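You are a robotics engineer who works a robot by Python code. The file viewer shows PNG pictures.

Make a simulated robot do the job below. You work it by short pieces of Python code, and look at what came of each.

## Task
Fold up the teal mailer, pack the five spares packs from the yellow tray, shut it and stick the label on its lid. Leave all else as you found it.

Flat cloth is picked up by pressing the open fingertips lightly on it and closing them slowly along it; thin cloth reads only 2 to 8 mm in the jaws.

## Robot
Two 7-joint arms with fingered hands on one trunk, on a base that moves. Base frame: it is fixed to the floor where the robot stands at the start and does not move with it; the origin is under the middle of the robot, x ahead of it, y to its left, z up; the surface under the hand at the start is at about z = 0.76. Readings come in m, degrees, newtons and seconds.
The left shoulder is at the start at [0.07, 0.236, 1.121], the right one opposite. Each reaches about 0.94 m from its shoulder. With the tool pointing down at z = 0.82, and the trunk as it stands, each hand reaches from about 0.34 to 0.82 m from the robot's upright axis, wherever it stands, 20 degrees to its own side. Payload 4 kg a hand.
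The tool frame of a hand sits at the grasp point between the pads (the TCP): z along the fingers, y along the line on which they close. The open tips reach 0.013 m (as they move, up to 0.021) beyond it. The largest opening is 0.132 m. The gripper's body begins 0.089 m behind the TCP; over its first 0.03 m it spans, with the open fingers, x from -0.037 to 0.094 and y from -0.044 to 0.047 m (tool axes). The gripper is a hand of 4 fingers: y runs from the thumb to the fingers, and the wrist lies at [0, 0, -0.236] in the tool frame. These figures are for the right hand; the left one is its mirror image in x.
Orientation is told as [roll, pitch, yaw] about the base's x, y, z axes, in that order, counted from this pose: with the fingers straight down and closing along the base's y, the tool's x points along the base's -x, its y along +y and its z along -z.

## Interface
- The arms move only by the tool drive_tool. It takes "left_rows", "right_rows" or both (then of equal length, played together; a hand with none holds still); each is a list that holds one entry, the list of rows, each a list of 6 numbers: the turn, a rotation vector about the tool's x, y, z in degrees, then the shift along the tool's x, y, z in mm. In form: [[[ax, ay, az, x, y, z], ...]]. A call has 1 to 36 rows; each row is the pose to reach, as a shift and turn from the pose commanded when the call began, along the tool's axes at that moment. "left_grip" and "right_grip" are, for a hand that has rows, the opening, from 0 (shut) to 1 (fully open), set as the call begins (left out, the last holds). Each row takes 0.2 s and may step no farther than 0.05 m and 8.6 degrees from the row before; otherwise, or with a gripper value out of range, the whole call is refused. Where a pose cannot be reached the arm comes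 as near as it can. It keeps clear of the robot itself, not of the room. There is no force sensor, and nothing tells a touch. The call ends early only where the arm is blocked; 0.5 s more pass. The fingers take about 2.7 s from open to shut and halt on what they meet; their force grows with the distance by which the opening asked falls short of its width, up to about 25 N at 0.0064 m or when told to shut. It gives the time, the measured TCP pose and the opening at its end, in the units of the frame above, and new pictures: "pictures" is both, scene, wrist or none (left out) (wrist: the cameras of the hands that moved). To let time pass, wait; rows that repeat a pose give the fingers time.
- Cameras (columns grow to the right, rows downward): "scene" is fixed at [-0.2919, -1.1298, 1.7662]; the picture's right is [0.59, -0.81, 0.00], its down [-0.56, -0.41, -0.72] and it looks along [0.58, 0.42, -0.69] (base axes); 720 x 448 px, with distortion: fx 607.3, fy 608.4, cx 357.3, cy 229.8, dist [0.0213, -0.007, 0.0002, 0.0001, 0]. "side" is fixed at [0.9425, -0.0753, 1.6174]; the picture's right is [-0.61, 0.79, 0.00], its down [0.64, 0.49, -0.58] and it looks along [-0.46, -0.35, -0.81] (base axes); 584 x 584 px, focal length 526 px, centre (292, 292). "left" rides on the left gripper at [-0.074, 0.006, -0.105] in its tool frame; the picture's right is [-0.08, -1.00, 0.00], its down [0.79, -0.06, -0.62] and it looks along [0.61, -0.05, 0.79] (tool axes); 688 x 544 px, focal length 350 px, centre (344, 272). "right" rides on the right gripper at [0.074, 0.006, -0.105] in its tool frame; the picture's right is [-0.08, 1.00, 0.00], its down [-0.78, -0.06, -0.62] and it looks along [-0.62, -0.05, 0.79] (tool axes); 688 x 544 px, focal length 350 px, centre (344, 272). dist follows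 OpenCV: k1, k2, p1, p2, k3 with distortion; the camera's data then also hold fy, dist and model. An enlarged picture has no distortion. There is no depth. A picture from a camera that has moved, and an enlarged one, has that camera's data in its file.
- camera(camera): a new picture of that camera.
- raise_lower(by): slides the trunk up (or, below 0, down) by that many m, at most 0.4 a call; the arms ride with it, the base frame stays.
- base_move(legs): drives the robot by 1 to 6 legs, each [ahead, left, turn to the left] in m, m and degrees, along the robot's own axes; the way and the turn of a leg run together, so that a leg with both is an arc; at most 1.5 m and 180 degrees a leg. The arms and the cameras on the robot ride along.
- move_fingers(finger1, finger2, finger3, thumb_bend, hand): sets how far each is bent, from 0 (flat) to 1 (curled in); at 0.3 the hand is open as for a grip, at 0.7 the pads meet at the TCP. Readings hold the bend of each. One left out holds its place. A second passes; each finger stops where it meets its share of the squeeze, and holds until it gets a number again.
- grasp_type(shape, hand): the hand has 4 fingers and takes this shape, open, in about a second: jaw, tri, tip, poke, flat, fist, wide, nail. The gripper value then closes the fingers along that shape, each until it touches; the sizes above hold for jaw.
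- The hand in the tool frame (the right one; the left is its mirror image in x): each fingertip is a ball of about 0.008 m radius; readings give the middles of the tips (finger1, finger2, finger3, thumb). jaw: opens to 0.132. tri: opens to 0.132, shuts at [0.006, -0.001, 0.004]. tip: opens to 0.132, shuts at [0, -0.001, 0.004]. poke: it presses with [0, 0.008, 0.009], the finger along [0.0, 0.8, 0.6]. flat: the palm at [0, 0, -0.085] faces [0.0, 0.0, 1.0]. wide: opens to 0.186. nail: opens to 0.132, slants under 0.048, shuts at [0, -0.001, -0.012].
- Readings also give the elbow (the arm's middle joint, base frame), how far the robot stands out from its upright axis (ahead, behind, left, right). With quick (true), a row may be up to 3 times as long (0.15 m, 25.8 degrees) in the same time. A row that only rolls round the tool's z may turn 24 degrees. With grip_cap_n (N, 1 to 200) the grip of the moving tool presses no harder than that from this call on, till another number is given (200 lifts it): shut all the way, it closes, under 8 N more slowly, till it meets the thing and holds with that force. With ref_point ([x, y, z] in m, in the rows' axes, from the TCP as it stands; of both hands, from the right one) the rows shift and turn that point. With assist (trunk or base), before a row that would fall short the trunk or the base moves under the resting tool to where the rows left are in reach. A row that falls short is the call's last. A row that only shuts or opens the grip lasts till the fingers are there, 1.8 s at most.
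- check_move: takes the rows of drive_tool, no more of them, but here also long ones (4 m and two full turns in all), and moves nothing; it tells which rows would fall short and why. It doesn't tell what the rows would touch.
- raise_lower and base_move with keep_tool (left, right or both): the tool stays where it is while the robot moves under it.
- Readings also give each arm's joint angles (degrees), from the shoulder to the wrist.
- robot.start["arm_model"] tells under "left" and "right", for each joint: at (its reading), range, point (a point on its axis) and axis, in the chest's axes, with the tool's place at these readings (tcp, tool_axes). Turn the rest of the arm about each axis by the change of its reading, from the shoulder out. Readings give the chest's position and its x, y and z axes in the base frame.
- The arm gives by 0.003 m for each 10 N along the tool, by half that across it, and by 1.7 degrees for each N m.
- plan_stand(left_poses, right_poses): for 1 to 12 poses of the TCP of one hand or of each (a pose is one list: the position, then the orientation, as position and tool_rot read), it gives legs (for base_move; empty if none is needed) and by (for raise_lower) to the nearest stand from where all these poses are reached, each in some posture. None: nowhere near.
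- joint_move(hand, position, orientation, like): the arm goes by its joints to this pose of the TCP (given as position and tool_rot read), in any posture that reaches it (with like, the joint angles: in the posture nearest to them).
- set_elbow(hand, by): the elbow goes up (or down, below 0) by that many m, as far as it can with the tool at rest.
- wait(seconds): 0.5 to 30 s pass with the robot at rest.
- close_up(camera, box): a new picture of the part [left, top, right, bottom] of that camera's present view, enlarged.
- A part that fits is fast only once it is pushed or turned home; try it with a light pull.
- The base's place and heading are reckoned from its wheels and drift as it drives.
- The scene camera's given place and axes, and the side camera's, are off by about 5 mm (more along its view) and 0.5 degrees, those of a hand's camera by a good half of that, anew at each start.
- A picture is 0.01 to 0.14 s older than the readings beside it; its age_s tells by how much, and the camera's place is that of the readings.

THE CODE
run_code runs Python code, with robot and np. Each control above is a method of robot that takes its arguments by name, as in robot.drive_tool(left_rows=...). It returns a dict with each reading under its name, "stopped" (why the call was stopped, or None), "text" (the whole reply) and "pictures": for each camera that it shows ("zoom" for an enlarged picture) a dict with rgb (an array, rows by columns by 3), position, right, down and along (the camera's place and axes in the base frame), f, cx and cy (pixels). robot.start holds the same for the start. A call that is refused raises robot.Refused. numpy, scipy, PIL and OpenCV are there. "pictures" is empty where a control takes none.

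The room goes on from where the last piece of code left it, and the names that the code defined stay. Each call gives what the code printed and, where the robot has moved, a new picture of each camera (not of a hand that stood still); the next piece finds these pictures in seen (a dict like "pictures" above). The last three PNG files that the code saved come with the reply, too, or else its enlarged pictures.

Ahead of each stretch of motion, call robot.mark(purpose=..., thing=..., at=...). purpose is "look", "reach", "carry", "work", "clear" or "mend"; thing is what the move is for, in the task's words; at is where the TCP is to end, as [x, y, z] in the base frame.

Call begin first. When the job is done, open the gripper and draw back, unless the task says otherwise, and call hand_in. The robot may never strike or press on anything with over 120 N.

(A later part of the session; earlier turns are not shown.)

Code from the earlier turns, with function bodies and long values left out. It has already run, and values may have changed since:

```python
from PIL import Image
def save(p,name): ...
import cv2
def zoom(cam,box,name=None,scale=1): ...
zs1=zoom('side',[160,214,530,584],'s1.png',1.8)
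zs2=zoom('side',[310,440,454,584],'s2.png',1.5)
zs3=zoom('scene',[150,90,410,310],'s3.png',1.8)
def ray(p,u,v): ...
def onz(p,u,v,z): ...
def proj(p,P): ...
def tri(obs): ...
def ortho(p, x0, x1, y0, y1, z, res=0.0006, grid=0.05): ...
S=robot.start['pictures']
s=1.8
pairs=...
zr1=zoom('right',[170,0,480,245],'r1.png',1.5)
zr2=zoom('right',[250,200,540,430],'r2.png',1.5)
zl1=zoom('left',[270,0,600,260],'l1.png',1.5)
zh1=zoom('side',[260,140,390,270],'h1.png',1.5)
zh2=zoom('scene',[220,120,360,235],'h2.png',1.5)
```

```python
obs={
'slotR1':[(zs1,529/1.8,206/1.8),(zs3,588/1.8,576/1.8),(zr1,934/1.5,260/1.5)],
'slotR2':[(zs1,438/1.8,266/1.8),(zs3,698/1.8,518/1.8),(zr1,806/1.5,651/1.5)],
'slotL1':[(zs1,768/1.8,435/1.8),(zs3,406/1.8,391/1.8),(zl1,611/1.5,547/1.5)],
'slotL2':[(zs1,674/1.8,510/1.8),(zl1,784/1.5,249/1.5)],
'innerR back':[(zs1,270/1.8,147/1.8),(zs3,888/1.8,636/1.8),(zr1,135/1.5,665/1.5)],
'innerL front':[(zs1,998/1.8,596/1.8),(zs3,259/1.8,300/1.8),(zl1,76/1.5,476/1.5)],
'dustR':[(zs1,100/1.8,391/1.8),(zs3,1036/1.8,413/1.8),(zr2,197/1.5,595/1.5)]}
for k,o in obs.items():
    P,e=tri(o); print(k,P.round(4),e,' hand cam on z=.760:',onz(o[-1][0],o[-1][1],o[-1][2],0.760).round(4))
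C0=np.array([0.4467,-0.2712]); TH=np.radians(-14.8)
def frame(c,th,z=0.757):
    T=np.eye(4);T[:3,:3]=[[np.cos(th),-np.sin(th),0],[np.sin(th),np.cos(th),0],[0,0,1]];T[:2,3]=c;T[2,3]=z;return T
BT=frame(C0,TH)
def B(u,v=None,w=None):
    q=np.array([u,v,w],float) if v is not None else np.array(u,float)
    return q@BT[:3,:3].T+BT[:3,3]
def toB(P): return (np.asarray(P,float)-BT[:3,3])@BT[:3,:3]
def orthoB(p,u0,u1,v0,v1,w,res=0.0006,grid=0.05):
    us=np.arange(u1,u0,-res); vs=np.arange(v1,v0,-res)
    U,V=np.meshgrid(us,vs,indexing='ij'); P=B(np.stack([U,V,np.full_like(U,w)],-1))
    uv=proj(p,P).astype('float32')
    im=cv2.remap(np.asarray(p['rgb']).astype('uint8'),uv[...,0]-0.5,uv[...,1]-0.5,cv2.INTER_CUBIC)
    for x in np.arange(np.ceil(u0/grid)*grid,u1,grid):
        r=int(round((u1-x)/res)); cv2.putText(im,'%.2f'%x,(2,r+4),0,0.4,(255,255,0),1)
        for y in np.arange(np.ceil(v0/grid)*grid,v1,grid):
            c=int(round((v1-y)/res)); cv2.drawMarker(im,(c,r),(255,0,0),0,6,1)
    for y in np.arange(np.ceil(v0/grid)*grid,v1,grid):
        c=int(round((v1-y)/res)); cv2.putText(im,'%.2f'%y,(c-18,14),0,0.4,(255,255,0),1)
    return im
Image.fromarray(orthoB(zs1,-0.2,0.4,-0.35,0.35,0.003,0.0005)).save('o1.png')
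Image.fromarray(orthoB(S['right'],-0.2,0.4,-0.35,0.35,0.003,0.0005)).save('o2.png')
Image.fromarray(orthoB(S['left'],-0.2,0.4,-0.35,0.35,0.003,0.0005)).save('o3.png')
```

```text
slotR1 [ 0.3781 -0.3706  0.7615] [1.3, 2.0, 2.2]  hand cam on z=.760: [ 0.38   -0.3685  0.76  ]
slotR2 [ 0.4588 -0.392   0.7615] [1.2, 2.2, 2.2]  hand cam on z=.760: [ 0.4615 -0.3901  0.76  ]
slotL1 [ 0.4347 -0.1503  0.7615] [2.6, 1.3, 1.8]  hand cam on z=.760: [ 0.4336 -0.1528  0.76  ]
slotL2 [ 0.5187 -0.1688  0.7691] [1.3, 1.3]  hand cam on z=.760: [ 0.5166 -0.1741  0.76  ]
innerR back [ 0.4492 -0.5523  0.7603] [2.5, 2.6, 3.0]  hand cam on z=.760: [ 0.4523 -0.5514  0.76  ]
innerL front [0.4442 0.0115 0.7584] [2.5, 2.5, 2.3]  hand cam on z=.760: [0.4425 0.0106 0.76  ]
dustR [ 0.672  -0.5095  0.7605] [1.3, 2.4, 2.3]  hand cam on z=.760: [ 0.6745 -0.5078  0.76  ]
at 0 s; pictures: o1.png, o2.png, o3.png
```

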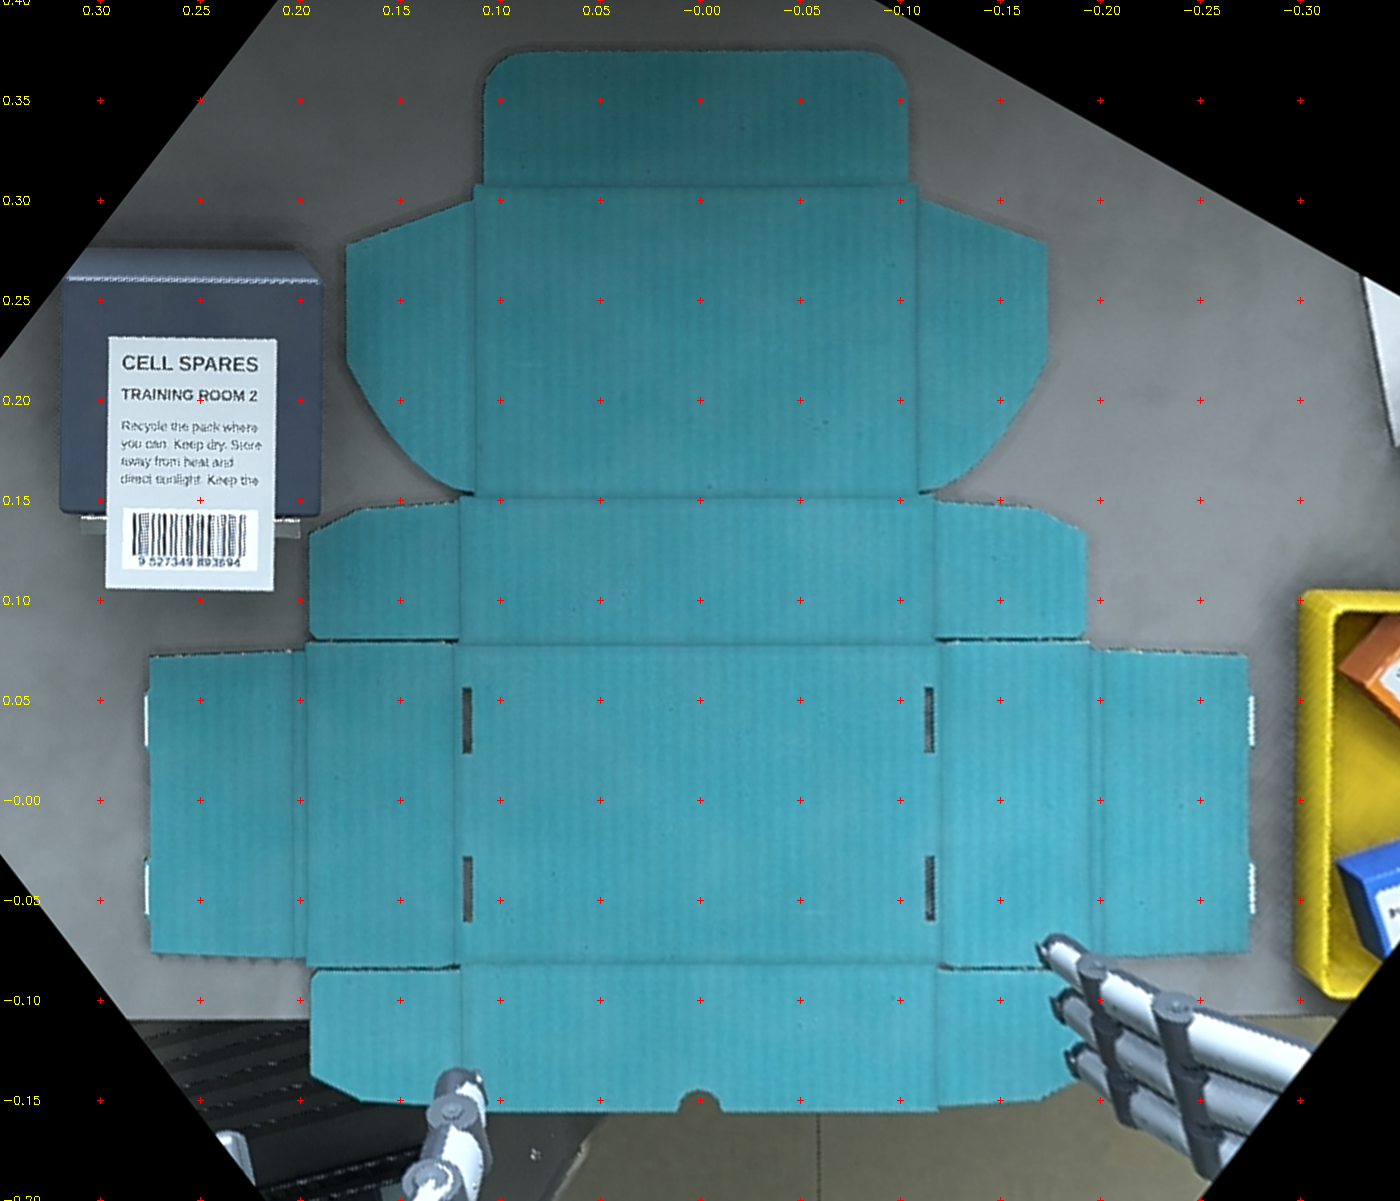

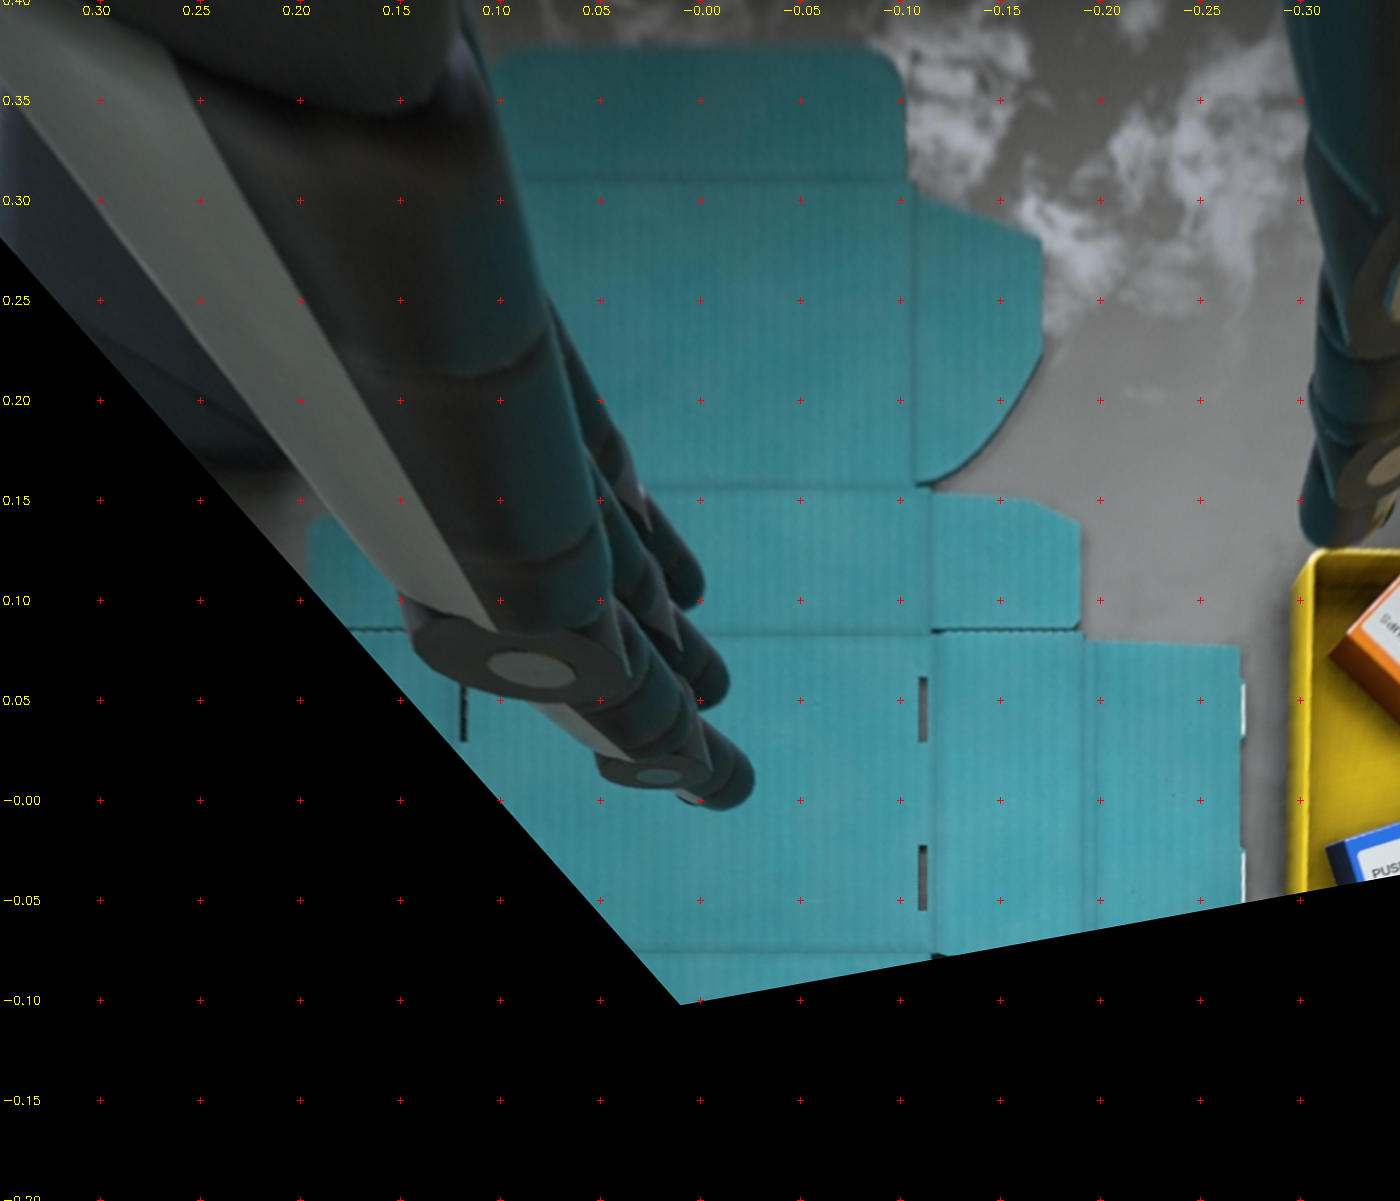

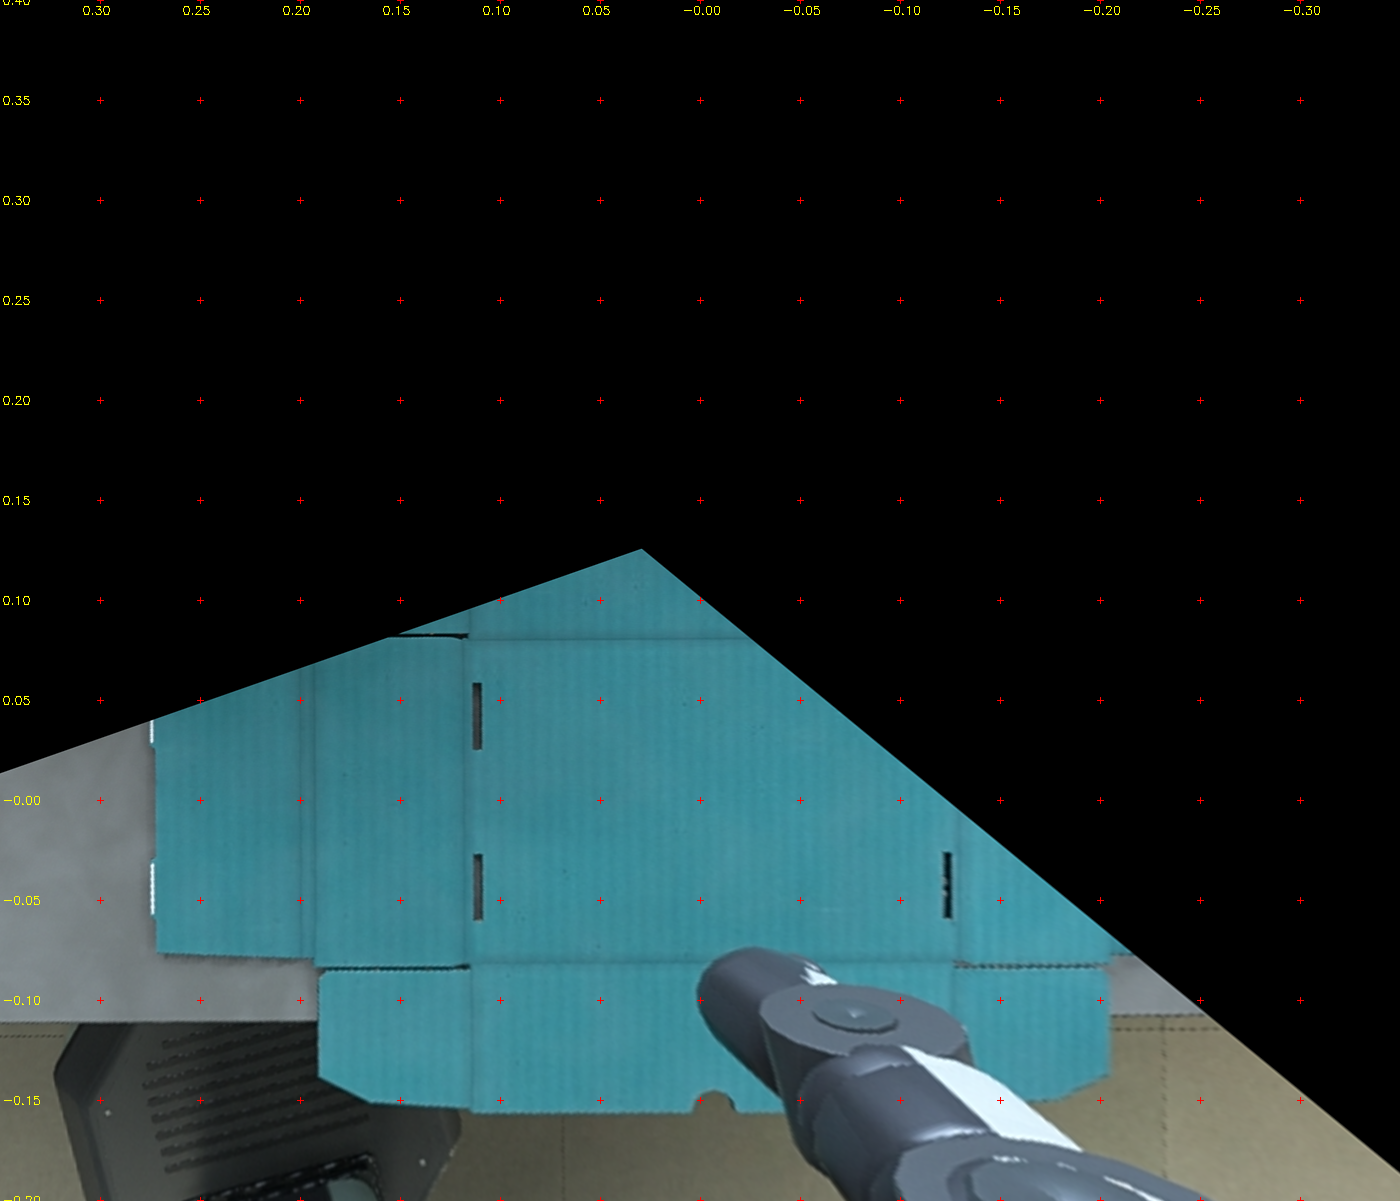

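```python
from scipy.spatial.transform import Rotation as Rot, Slerp
from scipy.optimize import least_squares
np.set_printoptions(suppress=True,precision=4,linewidth=160)
R0=np.diag([-1.,1,-1])
def R_of(rpy): return Rot.from_euler('xyz',rpy,degrees=True).as_matrix()@R0
def rpy_of(R): return Rot.from_matrix(R@R0.T).as_euler('xyz',degrees=True)
AM=robot.start['arm_model']
def fk(h,q,chest):
    m=AM[h]; Rm=np.eye(3); t=np.zeros(3); pts=[]
    for i in range(7):
        a=np.array(m['axis'][i]);a=a/np.linalg.norm(a); p=np.array(m['point'][i]); pts.append(Rm@p+t)
        Ri=Rot.from_rotvec(a*np.radians(q[i]-m['at'][i])).as_matrix()
        t=Rm@(p-Ri@p)+t; Rm=Rm@Ri
    P=Rm@np.array(m['tcp'])+t; R=Rm@np.array(m['tool_axes']).T
    cp,cR=chest
    return cR@P+cp,cR@R,np.array(pts)@cR.T+cp
def chest_of(r): return np.array(r['chest position']),np.array(r['chest axes']).T
st=robot.start
for h in ('left','right'):
    P,R,pts=fk(h,st[h+'_joint angles'],chest_of(st)); print(h,P,rpy_of(R),st[h+'_position'],pts[3])
def ik(h,P,R,chest,q0,w=0.0005):
    lo,hi=np.array(AM[h]['range']).T; q0=np.clip(q0,lo+1,hi-1)
    def f(q):
        p,r,_=fk(h,q,chest)
        return np.r_[(p-P)*100,Rot.from_matrix(r@R.T).as_rotvec()*20,(q-q0)*w,(q-(lo+hi)/2)/(hi-lo)*0.1]
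    s=least_squares(f,q0,bounds=(lo,hi),max_nfev=60)
    return s.x,np.linalg.norm(s.fun[:3])*10,np.degrees(np.linalg.norm(s.fun[3:6])/20)
# finger joints of the right hand in its tool frame
Rr=R_of(st['right_tool_rot']);Pr=np.array(st['right_position'])
for k,a,b in [('th PIP',(160,398),(662,455)),('th DIP',(125,458),(697,538)),('th tip',(124,490),(706,585)),('cam',(590,98),(338,345))]:
    P,e=tri([(zh1,a[0]/1.5,a[1]/1.5),(zh2,b[0]/1.5,b[1]/1.5)]); print(k,(P-Pr)@Rr,e)
def onplane(p,u,v,P0,n):
    o,d=ray(p,u,v); return o+d*((P0-o)@n)/(d@n)
for k,a in [('th base',(603,340)),('PIP side',(637,470)),('DIP side',(677,551)),('nail top',(738,586)),('nail end',(724,609)),('tip',(706,585))]:
    xo=0.0105 if 'side' in k else 0
    print(k,(onplane(zh2,a[0]/1.5,a[1]/1.5,Pr+Rr[:,0]*xo,Rr[:,0])-Pr)@Rr)
z4=zoom('scene',[280,230,460,400],'t1.png',1.8)
z5=zoom('side',[0,100,320,420],'t2.png',1.8)
z6=zoom('scene',[295,195,335,230],'t3.png',1.2)
```

```text
left [ 0.4807 -0.0299  0.9767] [-0.0167 -0.1489  0.0085] [0.4845, -0.0337, 0.9744] [0.362  0.2376 1.311 ]
right [ 0.4061 -0.4381  0.9128] [-0.0513 -0.1546 -0.0546] [0.4093, -0.4415, 0.9093] [ 0.1385 -0.5188  1.3101]
th PIP [-0.0002 -0.0589 -0.044 ] [1.1, 1.1]
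th DIP [ 0.0004 -0.0726 -0.0129] [0.6, 0.6]
th tip [ 0.0035 -0.0771  0.0049] [0.3, 0.3]
cam [ 0.0865  0.007  -0.1186] [3.2, 3.2]
th base [ 0.     -0.0343 -0.0834]
PIP side [ 0.0105 -0.0551 -0.0426]
DIP side [ 0.0105 -0.0711 -0.0133]
nail top [ 0.     -0.0892  0.0013]
nail end [-0.     -0.0822  0.0164]
tip [-0.     -0.0744  0.009 ]
at 0 s; pictures: t1.png, t2.png, t3.png
```

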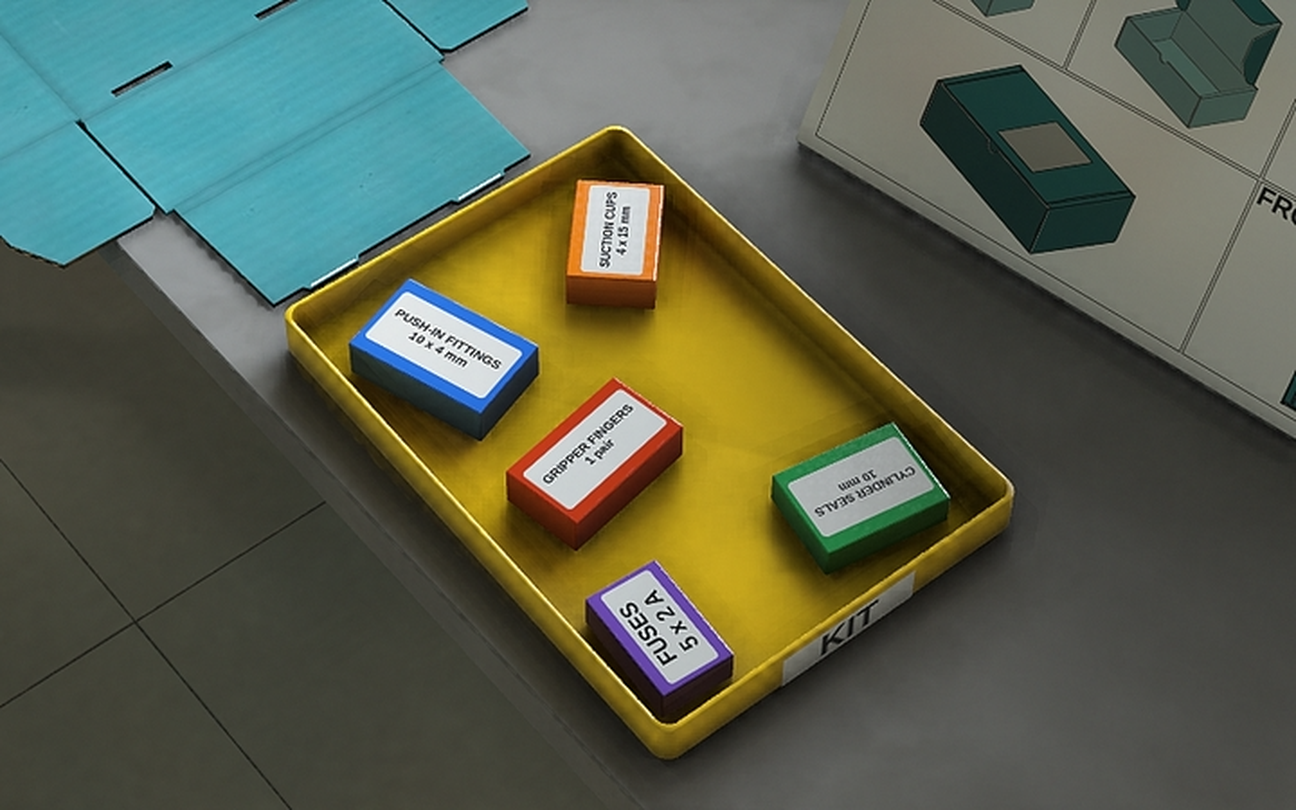

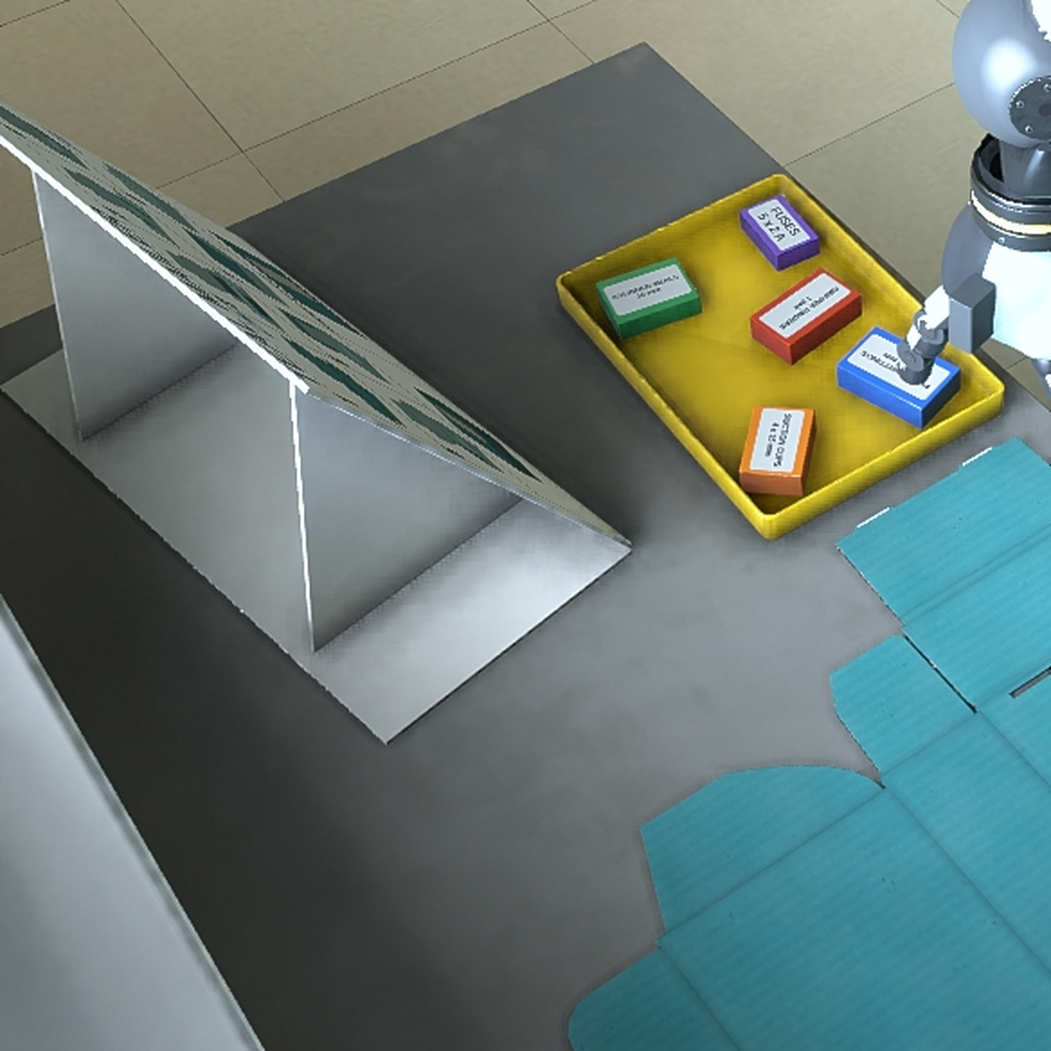

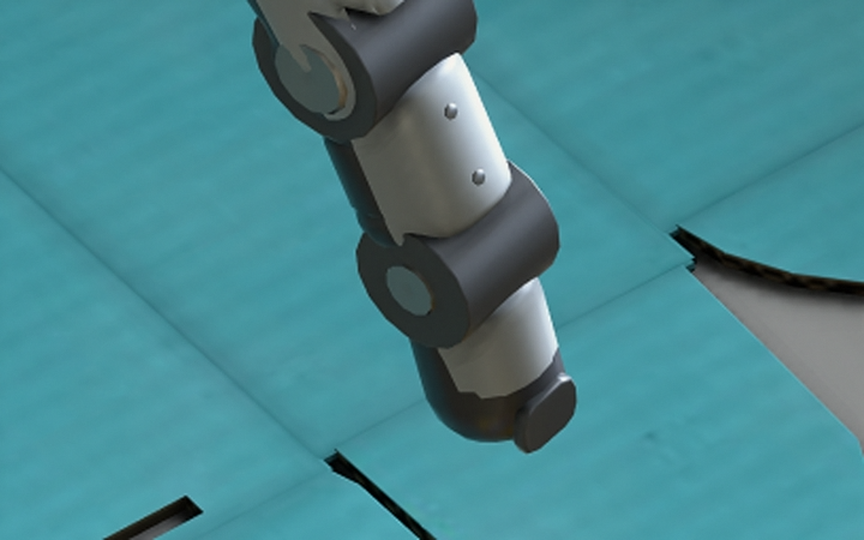

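```python
pp={'tray BL':((615,128),(768,520)),'tray FL':((287,313),(1003,387)),'tray FR':((668,732),(780,176)),'tray BR':((1012,485),(557,280)),'card base':((799,143),(631,548)),
'blue1':((410,279),(920,407)),'blue2':((538,347),(837,365)),'blue3':((482,414),(877,327)),'blue4':((349,345),(960,372)),
'or1':((578,180),(802,477)),'or2':((664,185),(741,475)),'or3':((656,281),(755,407)),'or4':((567,276),(815,409)),
'red1':((615,379),(790,344)),'red2':((683,425),(751,315)),'red3':((576,522),(822,270)),'red4':((507,474),(862,297)),
'gr1':((892,422),(616,319)),'gr2':((950,497),(597,283)),'gr3':((828,553),(677,258)),'gr4':((772,475),(699,294)),
'pu1':((655,561),(778,253)),'pu2':((733,652),(740,212)),'pu3':((663,697),(781,195)),'pu4':((586,603),(819,236))}
PK={}
for k,(a,b) in pp.items():
    P,e=tri([(z4,a[0]/1.8,a[1]/1.8),(z5,b[0]/1.8,b[1]/1.8)]); PK[k]=P; print(k,P,toB(P),e)
P,e=tri([(S['scene'],452,134),(z5,307/1.8,390/1.8)]);print('card top left',toB(P),e)
for k,a in {'lab NR':(613,119),'lab NL':(842,379),'lab FL':(483,704),'lab FR':(258,412),'disp NR':(452,138),'disp NL':(803,550),'disp FL':(457,868),'disp FR':(113,415)}.items():
    print(k,toB(onz(zs2,a[0]/1.5,a[1]/1.5,0.8315)))
```

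```text
tray BL [ 0.4702 -0.588   0.7808] [ 0.1036 -0.3003  0.0238] [0.5, 0.5]
tray FL [ 0.2922 -0.5382  0.7837] [-0.0812 -0.2976  0.0267] [1.1, 1.1]
tray FR [ 0.22   -0.7941  0.7829] [-0.0856 -0.5635  0.0259] [0.1, 0.1]
tray BR [ 0.399  -0.843   0.7852] [ 0.1    -0.565   0.0282] [0.1, 0.1]
card base [ 0.5289 -0.6536  0.7613] [ 0.1772 -0.3487  0.0043] [0.3, 0.3]
blue1 [ 0.3394 -0.5702  0.7839] [-0.0274 -0.3165  0.0269] [0.6, 0.6]
blue2 [ 0.3425 -0.6385  0.7829] [-0.0069 -0.3818  0.0259] [0.7, 0.7]
blue3 [ 0.2988 -0.6405  0.7828] [-0.0486 -0.3949  0.0258] [1.5, 1.5]
blue4 [ 0.2962 -0.5704  0.7809] [-0.0691 -0.3278  0.0239] [0.7, 0.7]
or1 [ 0.4318 -0.5938  0.7824] [ 0.068  -0.3157  0.0254] [1.3, 1.3]
or2 [ 0.4534 -0.6267  0.7811] [ 0.0973 -0.342   0.0241] [1.4, 1.4]
or3 [ 0.4039 -0.6577  0.7819] [ 0.0574 -0.3846  0.0249] [0.9, 0.9]
or4 [ 0.3822 -0.6245  0.783 ] [ 0.0279 -0.3581  0.026 ] [1.0, 1.0]
red1 [ 0.3473 -0.676   0.7836] [ 0.0073 -0.4167  0.0266] [0.9, 0.9]
red2 [ 0.3434 -0.7143  0.7849] [ 0.0133 -0.4547  0.0279] [0.9, 0.9]
red3 [ 0.278  -0.7062  0.7826] [-0.052  -0.4637  0.0256] [0.9, 0.9]
red4 [ 0.2811 -0.6678  0.7814] [-0.0587 -0.4258  0.0244] [1.1, 1.1]
gr1 [ 0.3998 -0.7851  0.7827] [ 0.086  -0.5089  0.0257] [0.9, 0.9]
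gr2 [ 0.3814 -0.8236  0.7804] [ 0.078  -0.5507  0.0234] [0.4, 0.4]
gr3 [ 0.3283 -0.7975  0.7797] [ 0.02   -0.5391  0.0227] [0.6, 0.6]
gr4 [ 0.3468 -0.7584  0.7815] [ 0.0279 -0.4965  0.0245] [0.0, 0.0]
pu1 [ 0.2824 -0.7431  0.7812] [-0.0383 -0.4982  0.0242] [0.8, 0.8]
pu2 [ 0.2658 -0.7932  0.7808] [-0.0416 -0.5509  0.0238] [0.3, 0.3]
pu3 [ 0.233  -0.7824  0.78  ] [-0.076  -0.5488  0.023 ] [0.2, 0.2]
pu4 [ 0.2502 -0.7321  0.7801] [-0.0723 -0.4958  0.0231] [0.5, 0.5]
card top left [ 0.3258 -0.3206  0.2666] [1.2, 1.2]
lab NR [0.1319 0.2224 0.0745]
lab NL [0.1332 0.2988 0.0745]
lab FL [0.2481 0.2972 0.0745]
lab FR [0.2466 0.2203 0.0745]
disp NR [0.1664 0.2015 0.0745]
disp NL [0.1682 0.3189 0.0745]
disp FL [0.275  0.317  0.0745]
disp FR [0.2738 0.2001 0.0745]
at 0 s; pictures: none, as the robot has not moved
```

```python
def nrm(a): a=np.array(a,float); return a/np.linalg.norm(a)
def ori(z,y):
    z=nrm(z); y=np.array(y,float); y=nrm(y-z*(y@z)); return BT[:3,:3]@np.stack([np.cross(y,z),y,z],1)
def dirv(az,tilt):
    # tool z: tilt from straight down toward azimuth az (0=+u, 90=+v)
    a,t=np.radians([az,tilt]); return np.array([np.sin(t)*np.cos(a),np.sin(t)*np.sin(a),-np.cos(t)])
def side(az): a=np.radians(az); return np.array([np.cos(a),np.sin(a),0])
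poses=[('right','front0',B(-0.155,-0.02,-0.04),ori(dirv(25,55),side(115))),
('right','front1',B(-0.07,-0.02,0.035),ori(dirv(25,55),side(115))),
('right','scoop back',B(0.15,-0.07,0.05),ori(dirv(70,50),[0,0,1])),
('right','back up',B(0.03,-0.05,0.12),ori(dirv(90,50),[0,0,1])),
('right','scoop side',B(-0.03,-0.2,0.05),ori(dirv(0,50),[0,0,1])),
('right','pinch side',B(0,-0.118,0.03),ori([0,0,-1],[0,1,0])),
('right','pack',B(0.05,-0.52,0.015),ori([0,0,-1],[1,0.2,0])),
('right','pack2',B(-0.06,-0.52,0.015),ori([0,0,-1],[-1,0.2,0])),
('left','hold',B(0,0.05,0.015),ori([0,0,-1],[0,1,0])),
('left','hold m',B(0,0.05,0.015),ori([0,0,-1],[0,-1,0])),
('left','hold tilt',B(-0.03,0.05,0.015),ori(dirv(-90,45),[0,0,1])),
('left','hold tilt2',B(-0.03,0.05,0.015),ori(dirv(-90,45),[0,0,-1])),
('left','hold tilt3',B(-0.03,0.05,0.015),ori(dirv(-90,45),[1,0,0])),
('left','label',B(0.145,0.26,0.075),ori(dirv(0,80),[0,0,1])),
('left','label put',B(-0.045,0,0.08),ori(dirv(0,80),[0,0,1])),
('left','label b',B(0.145,0.26,0.075),ori(dirv(0,80),[0,0,-1])),
('left','label put b',B(-0.045,0,0.08),ori(dirv(0,80),[0,0,-1])),
]
for D in (0.48,0.55):
    print('D',D)
    cp=B(-D,0,0);cp[2]=1.1206; ch=(cp,BT[:3,:3])
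    for h,n,P,R in poses:
        best=None
        for q0 in (st[h+'_joint angles'],st['right_joint angles']*np.array([1,1,1,1,1,1,1]),[20,40,0,90,0,0,0]):
            q,ep,er=ik(h,P,R,ch,np.array(q0,float))
            if best is None or ep+er<best[1]+best[2]-0.5: best=(q,ep,er)
        print(h,n,best[0].round(0),round(best[1],1),round(best[2],1),toB(fk(h,best[0],ch)[2][3]).round(2))
```

```text
D 0.48
right front0 [ -33.   23.  -52.  138.   40.  -36. -110.] 0.0 0.0 [-0.57 -0.35  0.08]
right front1 [ -14.   15.  -52.  142.   52.  -59. -121.] 0.0 0.0 [-0.47 -0.3   0.03]
right scoop back [ 51.  38. -47.  88. -63.  -0.  50.] 0.0 0.0 [-0.18 -0.43  0.2 ]
right back up [-62. 137.  41. 111.  -7.  28.  78.] 0.0 0.0 [-0.17 -0.46  0.47]
right scoop side [ -2.  24.  -6. 144. -84. -81. 106.] 11.4 0.6 [-0.39 -0.37  0.04]
right pinch side [-66. 147.  55. 116. -55.   8.  80.] 18.6 6.9 [-0.13 -0.4   0.47]
right pack [-56. 130.  18.  82. -49.  27. 107.] 0.0 0.0 [-0.21 -0.49  0.47]
right pack2 [-32. 125.  -5. 105. -43.  18. -47.] 0.0 0.0 [-0.28 -0.52  0.51]
left hold [ 104.   15. -115.  103.  -67.    9.  -94.] 0.0 0.0 [-0.08  0.3   0.43]
left hold m [  94.   18. -102.  101.  -78.    2.   82.] 0.0 0.0 [-0.07  0.32  0.38]
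left hold tilt [-66. 145.  27. 117.   4.  13.  75.] 0.0 0.0 [-0.13  0.42  0.46]
left hold tilt2 [  79.   53. -100.  115.  -37.   10. -121.] 0.0 0.0 [-0.19  0.5   0.31]
left hold tilt3 [-66. 145.  27. 117.   4.  13. 165.] 0.0 0.0 [-0.13  0.42  0.46]
left label [ -6.  28. -17. 119.  18. -32.  20.] 0.0 0.0 [-0.41  0.39  0.05]
left label put [-33. -10. -50. 127.  41.  -5. -36.] 0.0 0.0 [-0.58  0.15  0.07]
left label b [  51.   59.  -99.  117.   57.  -44. -131.] 0.0 0.0 [-0.26  0.52  0.23]
left label put b [  87.    7. -133.  131.    0. -115.  -48.] 12.1 6.1 [-0.07  0.26  0.32]
D 0.55
right front0 [-15.  27. -54. 133.  39. -47. -97.] 0.0 0.0 [-0.55 -0.37  0.05]
right front1 [ 20.  38. -63. 134.  16. -67. -54.] 0.0 0.0 [-0.37 -0.43  0.1 ]
right scoop back [ 60.  29. -49.  65. -65.   3.  40.] 0.0 0.0 [-0.2  -0.38  0.23]
right back up [-66. 144.  42.  95.  -3.  36.  81.] 0.0 0.0 [-0.21 -0.42  0.46]
right scoop side [  7.  27.  -9. 135. -74. -77. 100.] 0.0 0.0 [-0.42 -0.39  0.06]
right pinch side [  21.   -5.  -13.  105.    0. -115.  -77.] 26.2 11.2 [-0.33 -0.2   0.05]
right pack [-66. 141.  18.  64. -43.  39. 109.] 0.0 0.0 [-0.22 -0.44  0.45]
right pack2 [-46. 135.   0.  93. -34.  27. -42.] 0.0 0.0 [-0.29 -0.48  0.51]
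left hold [ 104.   11. -119.   86.  -65.   15. -105.] 0.0 0.0 [-0.14  0.27  0.43]
left hold m [  93.   14. -101.   82.  -80.    4.   68.] 0.0 0.0 [-0.14  0.29  0.37]
left hold tilt [ 52.  41. -55.  97. -69.   5.  43.] 0.0 0.0 [-0.25  0.44  0.21]
left hold tilt2 [  82.   46. -101.  101.  -38.   18. -123.] 0.0 0.0 [-0.22  0.47  0.32]
left hold tilt3 [ 48.  38. -49.  96. -73.   2. 132.] 0.0 0.0 [-0.26  0.43  0.19]
left label [  7.  29. -22. 107.  15. -32.  25.] 0.0 0.0 [-0.41  0.4   0.06]
left label put [-17.  -9. -48. 120.  48. -14. -31.] 0.0 0.0 [-0.56  0.16  0.03]
left label b [  64.   55. -107.  105.   44.  -46. -114.] 0.0 0.0 [-0.28  0.5   0.26]
left label put b [  74.   15. -114.  121.  -31. -113.  -37.] 0.0 0.0 [-0.16  0.3   0.26]
at 0 s; pictures: none, as the robot has not moved
```

```python
def rod(a,t):
    K=np.array([[0,-a[2],a[1]],[a[2],0,-a[0]],[-a[1],a[0],0]]);return np.eye(3)+np.sin(t)*K+(1-np.cos(t))*K@K
MM={h:dict(ax=np.array([nrm(a) for a in AM[h]['axis']]),pt=np.array(AM[h]['point']),at=np.array(AM[h]['at']),tcp=np.array(AM[h]['tcp']),R=Rot.from_matrix(np.array(AM[h]['tool_axes']).T).as_matrix(),lo=np.array(AM[h]['range'])[:,0],hi=np.array(AM[h]['range'])[:,1]) for h in AM}
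def fkj(h,q,chest):
    m=MM[h];cp,cR=chest;Rm=cR.copy();t=cp.copy();pts=[];axs=[]
    for i in range(7):
        p=m['pt'][i];pts.append(Rm@p+t);axs.append(Rm@m['ax'][i])
        Ri=rod(m['ax'][i],np.radians(q[i]-m['at'][i]));t=Rm@(p-Ri@p)+t;Rm=Rm@Ri
    P=Rm@m['tcp']+t;pts=np.array(pts);axs=np.array(axs)
    return P,Rm@m['R'],pts,np.vstack([np.cross(axs,P-pts).T,axs.T*0.3])
def ik2(h,P,R,chest,q0,it=60):
    m=MM[h];q=np.clip(np.array(q0,float),m['lo'],m['hi']);mid=(m['lo']+m['hi'])/2;hw=(m['hi']-m['lo'])/2
    for k in range(it):
        p,r,pts,J=fkj(h,q,chest);e=np.r_[P-p,0.3*Rot.from_matrix(R@r.T).as_rotvec()]
        s=(q-mid)/hw; W=1/(1+50*np.maximum(abs(s)-0.85,0)*(1 if k%2 else 0.2));Jw=J*W
        Ji=W[:,None]*(Jw.T@np.linalg.inv(Jw@Jw.T+1e-4*np.eye(6)))
        g=-s**5*0.15*(k<it-8)
        dq=Ji@e+(np.eye(7)-np.linalg.pinv(J)@J)@g;n=abs(dq).max()
        if n>0.3:dq*=0.3/n
        q=np.clip(q+np.degrees(dq),m['lo'],m['hi'])
    p,r,pts,J=fkj(h,q,chest)
    return q,np.linalg.norm(P-p)*1000+np.degrees(Rot.from_matrix(R@r.T).magnitude()),min((q-m['lo']).min(),(m['hi']-q).min()),pts
for D,dz in ((0.48,0.0),(0.48,0.15),(0.52,0.12),(0.48,0.25)):
    print('D',D,dz)
    cp=B(-D,0,0);cp[2]=1.1206+dz; ch=(cp,BT[:3,:3])
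    for h,n,P,R in poses:
        out=[]
        for q0 in (st[h+'_joint angles'],[40,50,-50,100,-30,0,0]):
            q,e,mg,pts=ik2(h,P,R,ch,q0,40); out.append('%s e%.0f m%.0f'%(q.round(0).astype(int),e,mg))
        print(h[0],n.ljust(12),' | '.join(out))
```

```text
D 0.48 0.0
r front0       [ -66  147   32  144  -22 -115   67] e422 m0 | [ -18   30  -68  137   55  -38 -107] e0 m7
r front1       [-66 147  38 144  -7 -81  45] e178 m0 | [  -4   22  -62  141   62  -60 -117] e0 m3
r scoop back   [-66 147  29  94  12  17  95] e42 m0 | [ 58  42 -59  89 -55   4  55] e0 m29
r back up      [-59 140  35 111  -1  28  81] e0 m7 | [ 69  51 -68 107 -58  18  58] e0 m26
r scoop side   [-66 137  37 144 -47 -69 172] e45 m0 | [ 33  67 -72 144   3 -78  80] e26 m0
r pinch side   [-66 147  58 111 -62  10  82] e60 m0 | [ 105   27 -115  109  -69    8   80] e0 m15
r pack         [-55 131  17  83 -47  28 108] e0 m11 | [  97   63 -109   74  -79    7   90] e0 m5
r pack2        [-32 120   0 105 -50  16 -50] e0 m27 | [ 90  82 -96  99 -84  -1 -62] e0 m0
l hold         [ 104   15 -115  103  -66    9  -94] e0 m18 | [ 104   15 -115  102  -67    9  -94] e0 m17
l hold m       [ 103   16 -114  102  -68    8   85] e0 m16 | [ 103   16 -114  102  -68    8   85] e0 m16
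l hold tilt    [ 148  -14 -147  131   36   13 -172] e383 m0 | [ 54  51 -66 114 -57   4  53] e0 m27
l hold tilt2   [  74   54  -93  115  -41    9 -122] e0 m29 | [  67   53  -83  115  -47    7 -124] e0 m29
l hold tilt3   [ 117   32 -147  116    6   15 -172] e98 m0 | [ 48  49 -57 113 -63   2 141] e0 m21
l label        [ 101   17 -147  117  -84  -94 -124] e64 m0 | [  2  43 -33 119  30 -35  29] e0 m25
l label put    [ 105  -23 -140  121  -84  -16  -61] e231 m0 | [-20  -1 -60 126  60  -8 -32] e0 m18
l label b      [  49   59  -97  117   56  -44 -132] e0 m27 | [  37   59  -82  117   52  -42 -135] e0 m27
l label put b  [ 105  -23 -140  121  -84  -16  119] e231 m0 | [  83    4 -132  129   -1 -115  -48] e41 m0
D 0.48 0.15
r front0       [ -66  147   41  144   84    6 -172] e872 m0 | [-10  33 -74 110  46 -25 -78] e0 m34
r front1       [-66 147  20 144  84 -66 -59] e405 m0 | [  2  36 -73 119  41 -41 -75] e0 m25
r scoop back   [-66 147  20  90  27   9  92] e237 m0 | [ 45  34 -58  72 -48   5  35] e0 m36
r back up      [-66 147  23 102  19  21  77] e105 m0 | [ 51  45 -66  95 -54  12  39] e0 m30
r scoop side   [-66 147  21 133 -20 -82 172] e218 m0 | [-11  42 -48 125  43 -51  21] e0 m19
r pinch side   [-66 147  41 107 -42   0  81] e177 m0 | [  79   26 -107   95  -69  -11   68] e0 m15
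r pack         [-66 145  -2  76  -8  26 131] e102 m0 | [ 61  56 -75  58 -73  -8  77] e0 m11
r pack2        [-66 126   6  93 -25  11 -44] e0 m0 | [ 54  75 -79  88 -66  -8 -69] e0 m18
l hold         [  81   14 -112   88  -65   -8 -106] e0 m19 | [  81   14 -112   88  -66   -8 -106] e0 m18
l hold m       [  79   15 -109   87  -68  -10   72] e0 m16 | [  77   15 -107   87  -70  -11   71] e0 m14
l hold tilt    [ 134  -23 -147  123   43   12 -172] e502 m0 | [ 38  43 -65  95 -50   1  31] e0 m34
l hold tilt2   [  62   46 -102   98  -28    9 -136] e0 m36 | [  58   46  -96   97  -31    8 -138] e0 m34
l hold tilt3   [  96   23 -147   99   20   15 -172] e172 m0 | [ 31  40 -53  94 -58  -3 116] e0 m26
l label        [  79   10 -147   92  -84  -98 -117] e81 m0 | [ -1  32 -35  96  31 -12  29] e0 m48
l label put    [  47    9 -113   99  -68 -115 -172] e61 m0 | [-19   4 -56 101  56   2  -6] e0 m27
l label b      [  36   47  -96   92   60  -31 -125] e0 m24 | [  27   46  -84   92   55  -26 -130] e0 m29
l label put b  [  67   -1 -140  105  -17 -115  -25] e10 m0 | [   5   12  -86   96   84  -15 -172] e5 m0
D 0.52 0.12
r front0       [ -66  147   60  144   84  -13 -172] e930 m0 | [ -5  34 -73 114  43 -32 -77] e0 m30
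r front1       [-66 147  17 141  84 -66 -40] e361 m0 | [ 10  37 -72 121  35 -48 -68] e0 m23
r scoop back   [-66 147  23  85  24  15  95] e227 m0 | [ 52  31 -60  64 -51   8  36] e0 m33
r back up      [-66 147  26  96  16  27  80] e94 m0 | [ 59  42 -69  89 -56  17  40] e0 m28
r scoop side   [-66 147  17 131   5 -72 144] e141 m0 | [ -4  43 -46 126  35 -58  28] e0 m18
r pinch side   [-66 147  44 101 -45   6  78] e166 m0 | [  84   24 -108   89  -70   -5   65] e0 m14
r pack         [-66 147  -1  70  -9  33 132] e97 m0 | [ 69  49 -80  46 -76  -5  73] e0 m8
r pack2        [-64 129   8  90 -29  16 -43] e0 m2 | [ 66  71 -87  82 -70  -5 -68] e0 m14
l hold         [  86   12 -113   82  -66   -1 -109] e0 m18 | [  85   12 -113   82  -66   -1 -109] e0 m18
l hold m       [  83   13 -109   82  -69   -3   69] e0 m15 | [  82   13 -108   81  -70   -5   68] e0 m14
l hold tilt    [ 138  -23 -147  120   46   19 -172] e513 m0 | [ 45  42 -67  91 -53   5  34] e0 m31
l hold tilt2   [  67   44 -101   94  -31   13 -134] e0 m38 | [  64   44  -97   94  -34   12 -135] e0 m37
l hold tilt3   [  99   22 -147   95   19   20 -172] e152 m0 | [ 39  39 -56  90 -61   0 119] e0 m23
l label        [  96    2 -147  103  -47  -86 -141] e219 m0 | [  4  31 -34  95  27 -16  29] e0 m49
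l label put    [  69  -23 -147   82  -84  -54  -78] e198 m0 | [-14   3 -55 104  55  -5  -9] e0 m26
l label b      [  43   47  -98   91   54  -34 -121] e0 m30 | [  35   47  -86   92   50  -30 -125] e0 m34
l label put b  [  65    6 -126  106  -40 -115  -16] e0 m0 | [  12   12  -87   99   84  -22 -172] e10 m0
D 0.48 0.25
r front0       [ -66  147   21  144   84   30 -172] e881 m0 | [ -8  26 -73  88  41 -14 -67] e0 m43
r front1       [ -66  147   36  144   84   11 -172] e877 m0 | [  1  31 -73 100  35 -28 -66] e0 m44
r scoop back   [-66 147  17  87  34   4  89] e383 m0 | [ 43  24 -61  50 -43  13  22] e0 m41
r back up      [-66 147  19  98  26  17  74] e237 m0 | [ 44  38 -67  81 -51  13  26] e0 m33
r scoop side   [-66 147   2 129  83 -74  78] e408 m0 | [-11  37 -49 108  36 -38  29] e0 m36
r pinch side   [-66 147  34 103 -31  -6  80] e287 m0 | [ 58  24 -91  78 -69 -25  50] e0 m15
r pack         [-66 146  -3  74  -1  20 134] e242 m0 | [ 48  42 -56  33 -66 -18  56] e0 m18
r pack2        [-66 135   0  88  -7   9 -35] e177 m0 | [ 44  65 -79  73 -54  -8 -75] e0 m30
l hold         [  67   11 -110   72  -60  -14 -119] e0 m24 | [  67   11 -109   72  -61  -14 -119] e0 m23
l hold m       [  62   12 -101   70  -65  -20   56] e0 m19 | [ 53  13 -85  68 -72 -31  48] e0 m12
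l hold tilt    [ 125  -22 -147  108   53   28 -172] e610 m0 | [ 33  35 -66  76 -46   5  17] e0 m38
l hold tilt2   [  56   36 -109   80  -18   15 -141] e0 m31 | [  55   37 -107   80  -19   15 -142] e0 m30
l hold tilt3   [  80   17 -147   79   29   19 -172] e189 m0 | [ 26  31 -52  74 -55  -1  99] e0 m29
l label        [  78    2 -147   86  -31  -87 -153] e211 m0 | [  1  22 -34  74  30   4  31] e0 m45
l label put    [  47   -4 -130   77  -63 -115 -165] e1 m0 | [-15   0 -53  79  54  12   9] e0 m23
l label b      [  30   35  -97   67   60  -23 -114] e0 m24 | [  23   34  -84   68   56  -16 -120] e0 m28
l label put b  [  50   -4 -135   79  -53 -113    8] e0 m2 | [  -2    6  -76   74   73   -4 -158] e0 m11
at 0 s; pictures: none, as the robot has not moved
```

```python
ST={'r':st}
CMD={}
def meas(h,r=None):
    r=r or ST['r']; return np.array(r[h+'_position']),R_of(r[h+'_tool_rot'])
def sync(*hs):
    for h in hs or ('left','right'): CMD[h]=meas(h)
def report(r,hs=('left','right')):
    if r.get('stopped'): print('STOPPED',r['stopped'])
    for h in hs:
        P,R=meas(h,r); s='%s B=%s w=%.4f q=%s'%(h,toB(P),r[h+'_gripper_width'],np.round(r[h+'_joint angles']).astype(int))
        if h in CMD: s+=' err(mm)=%s %.1fdeg'%(((P-CMD[h][0])@BT[:3,:3]*1000).round(1),np.degrees(Rot.from_matrix(R@CMD[h][1].T).magnitude()))
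        print(s)
def do(r): ST['r']=r; return r
def mark(p,t,at): robot.mark(purpose=p,thing=t,at=[round(float(x),3) for x in at])
def tips(h,r=None):
    r=r or ST['r'];P,R=meas(h,r);return toB(np.array(r[h+'_fingertips'])@R.T+P)
tgt=B(-0.49,0,0)[:2]; x,y,hd=st['robot x, y, heading']; dth=-14.8-hd
d=rod(np.array([0,0,1.]),-np.radians(hd+dth/2))[:2,:2]@(tgt-[x,y])/np.sinc(np.radians(dth)/2/np.pi)
print(d,dth)
mark('reach','teal mailer',B(0,0.04,0.36))
r=do(robot.raise_lower(by=0.15))
r=do(robot.base_move(legs=[[float(d[0]),float(d[1]),float(dth)]]))
print(r['text']); sync(); report(r)
```

```text
[-0.0095 -0.148 ] -14.700000000000001
time_s: 4.4
left_position: [0.4309, -0.3017, 1.1257]
left_tool_rot: [0.2, 0.2, -14.8]
left_gripper_width: 0.1318
left_shape: jaw
left_bend: [0.3, 0.3, 0.3, 0.3]
left_fingertips: [[-0.0229, 0.0745, 0.005], [0.0001, 0.0739, 0.0055], [0.024, 0.0745, 0.0049], [-0.0002, -0.0761, 0.0036]]
left_joint angles: [124.4, 5.1, -104.3, 92.5, -77.6, 33.7, -93.3]
left_elbow: [0.3817, -0.007, 1.4577]
right_position: [0.2536, -0.6756, 1.0603]
right_tool_rot: [0.3, 0.1, -14.8]
right_gripper_width: 0.132
right_shape: jaw
right_bend: [0.3, 0.3, 0.3, 0.3]
right_fingertips: [[0.023, 0.0733, 0.0049], [0.0007, 0.0739, 0.0056], [-0.0236, 0.0739, 0.0052], [-0.0005, -0.075, 0.0039]]
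right_joint angles: [-11.0, 124.5, 5.9, 119.6, -65.9, 25.4, 40.4]
right_elbow: [-0.0267, -0.6841, 1.4616]
trunk travel left (down, up): [-0.749, 0.191]
robot x, y, heading: [-0.0288, -0.144, -15.1]
stands out: [0.585, 0.288, 0.302, 0.608]
chest position: [-0.0267, -0.1482, 1.2691]
chest axes: [[0.9668, -0.2555, -0.0029], [0.2555, 0.9668, 0.0025], [0.0021, -0.0032, 1.0]]
left B=[-0.0075 -0.0335  0.3687] w=0.1318 q=[ 124    5 -104   92  -78   34  -93] err(mm)=[0. 0. 0.] 0.0deg
right B=[-0.0834 -0.4403  0.3033] w=0.1320 q=[-11 124   6 120 -66  25  40] err(mm)=[0. 0. 0.] 0.0deg
at 4 s; pictures: scene, right, left, side
```

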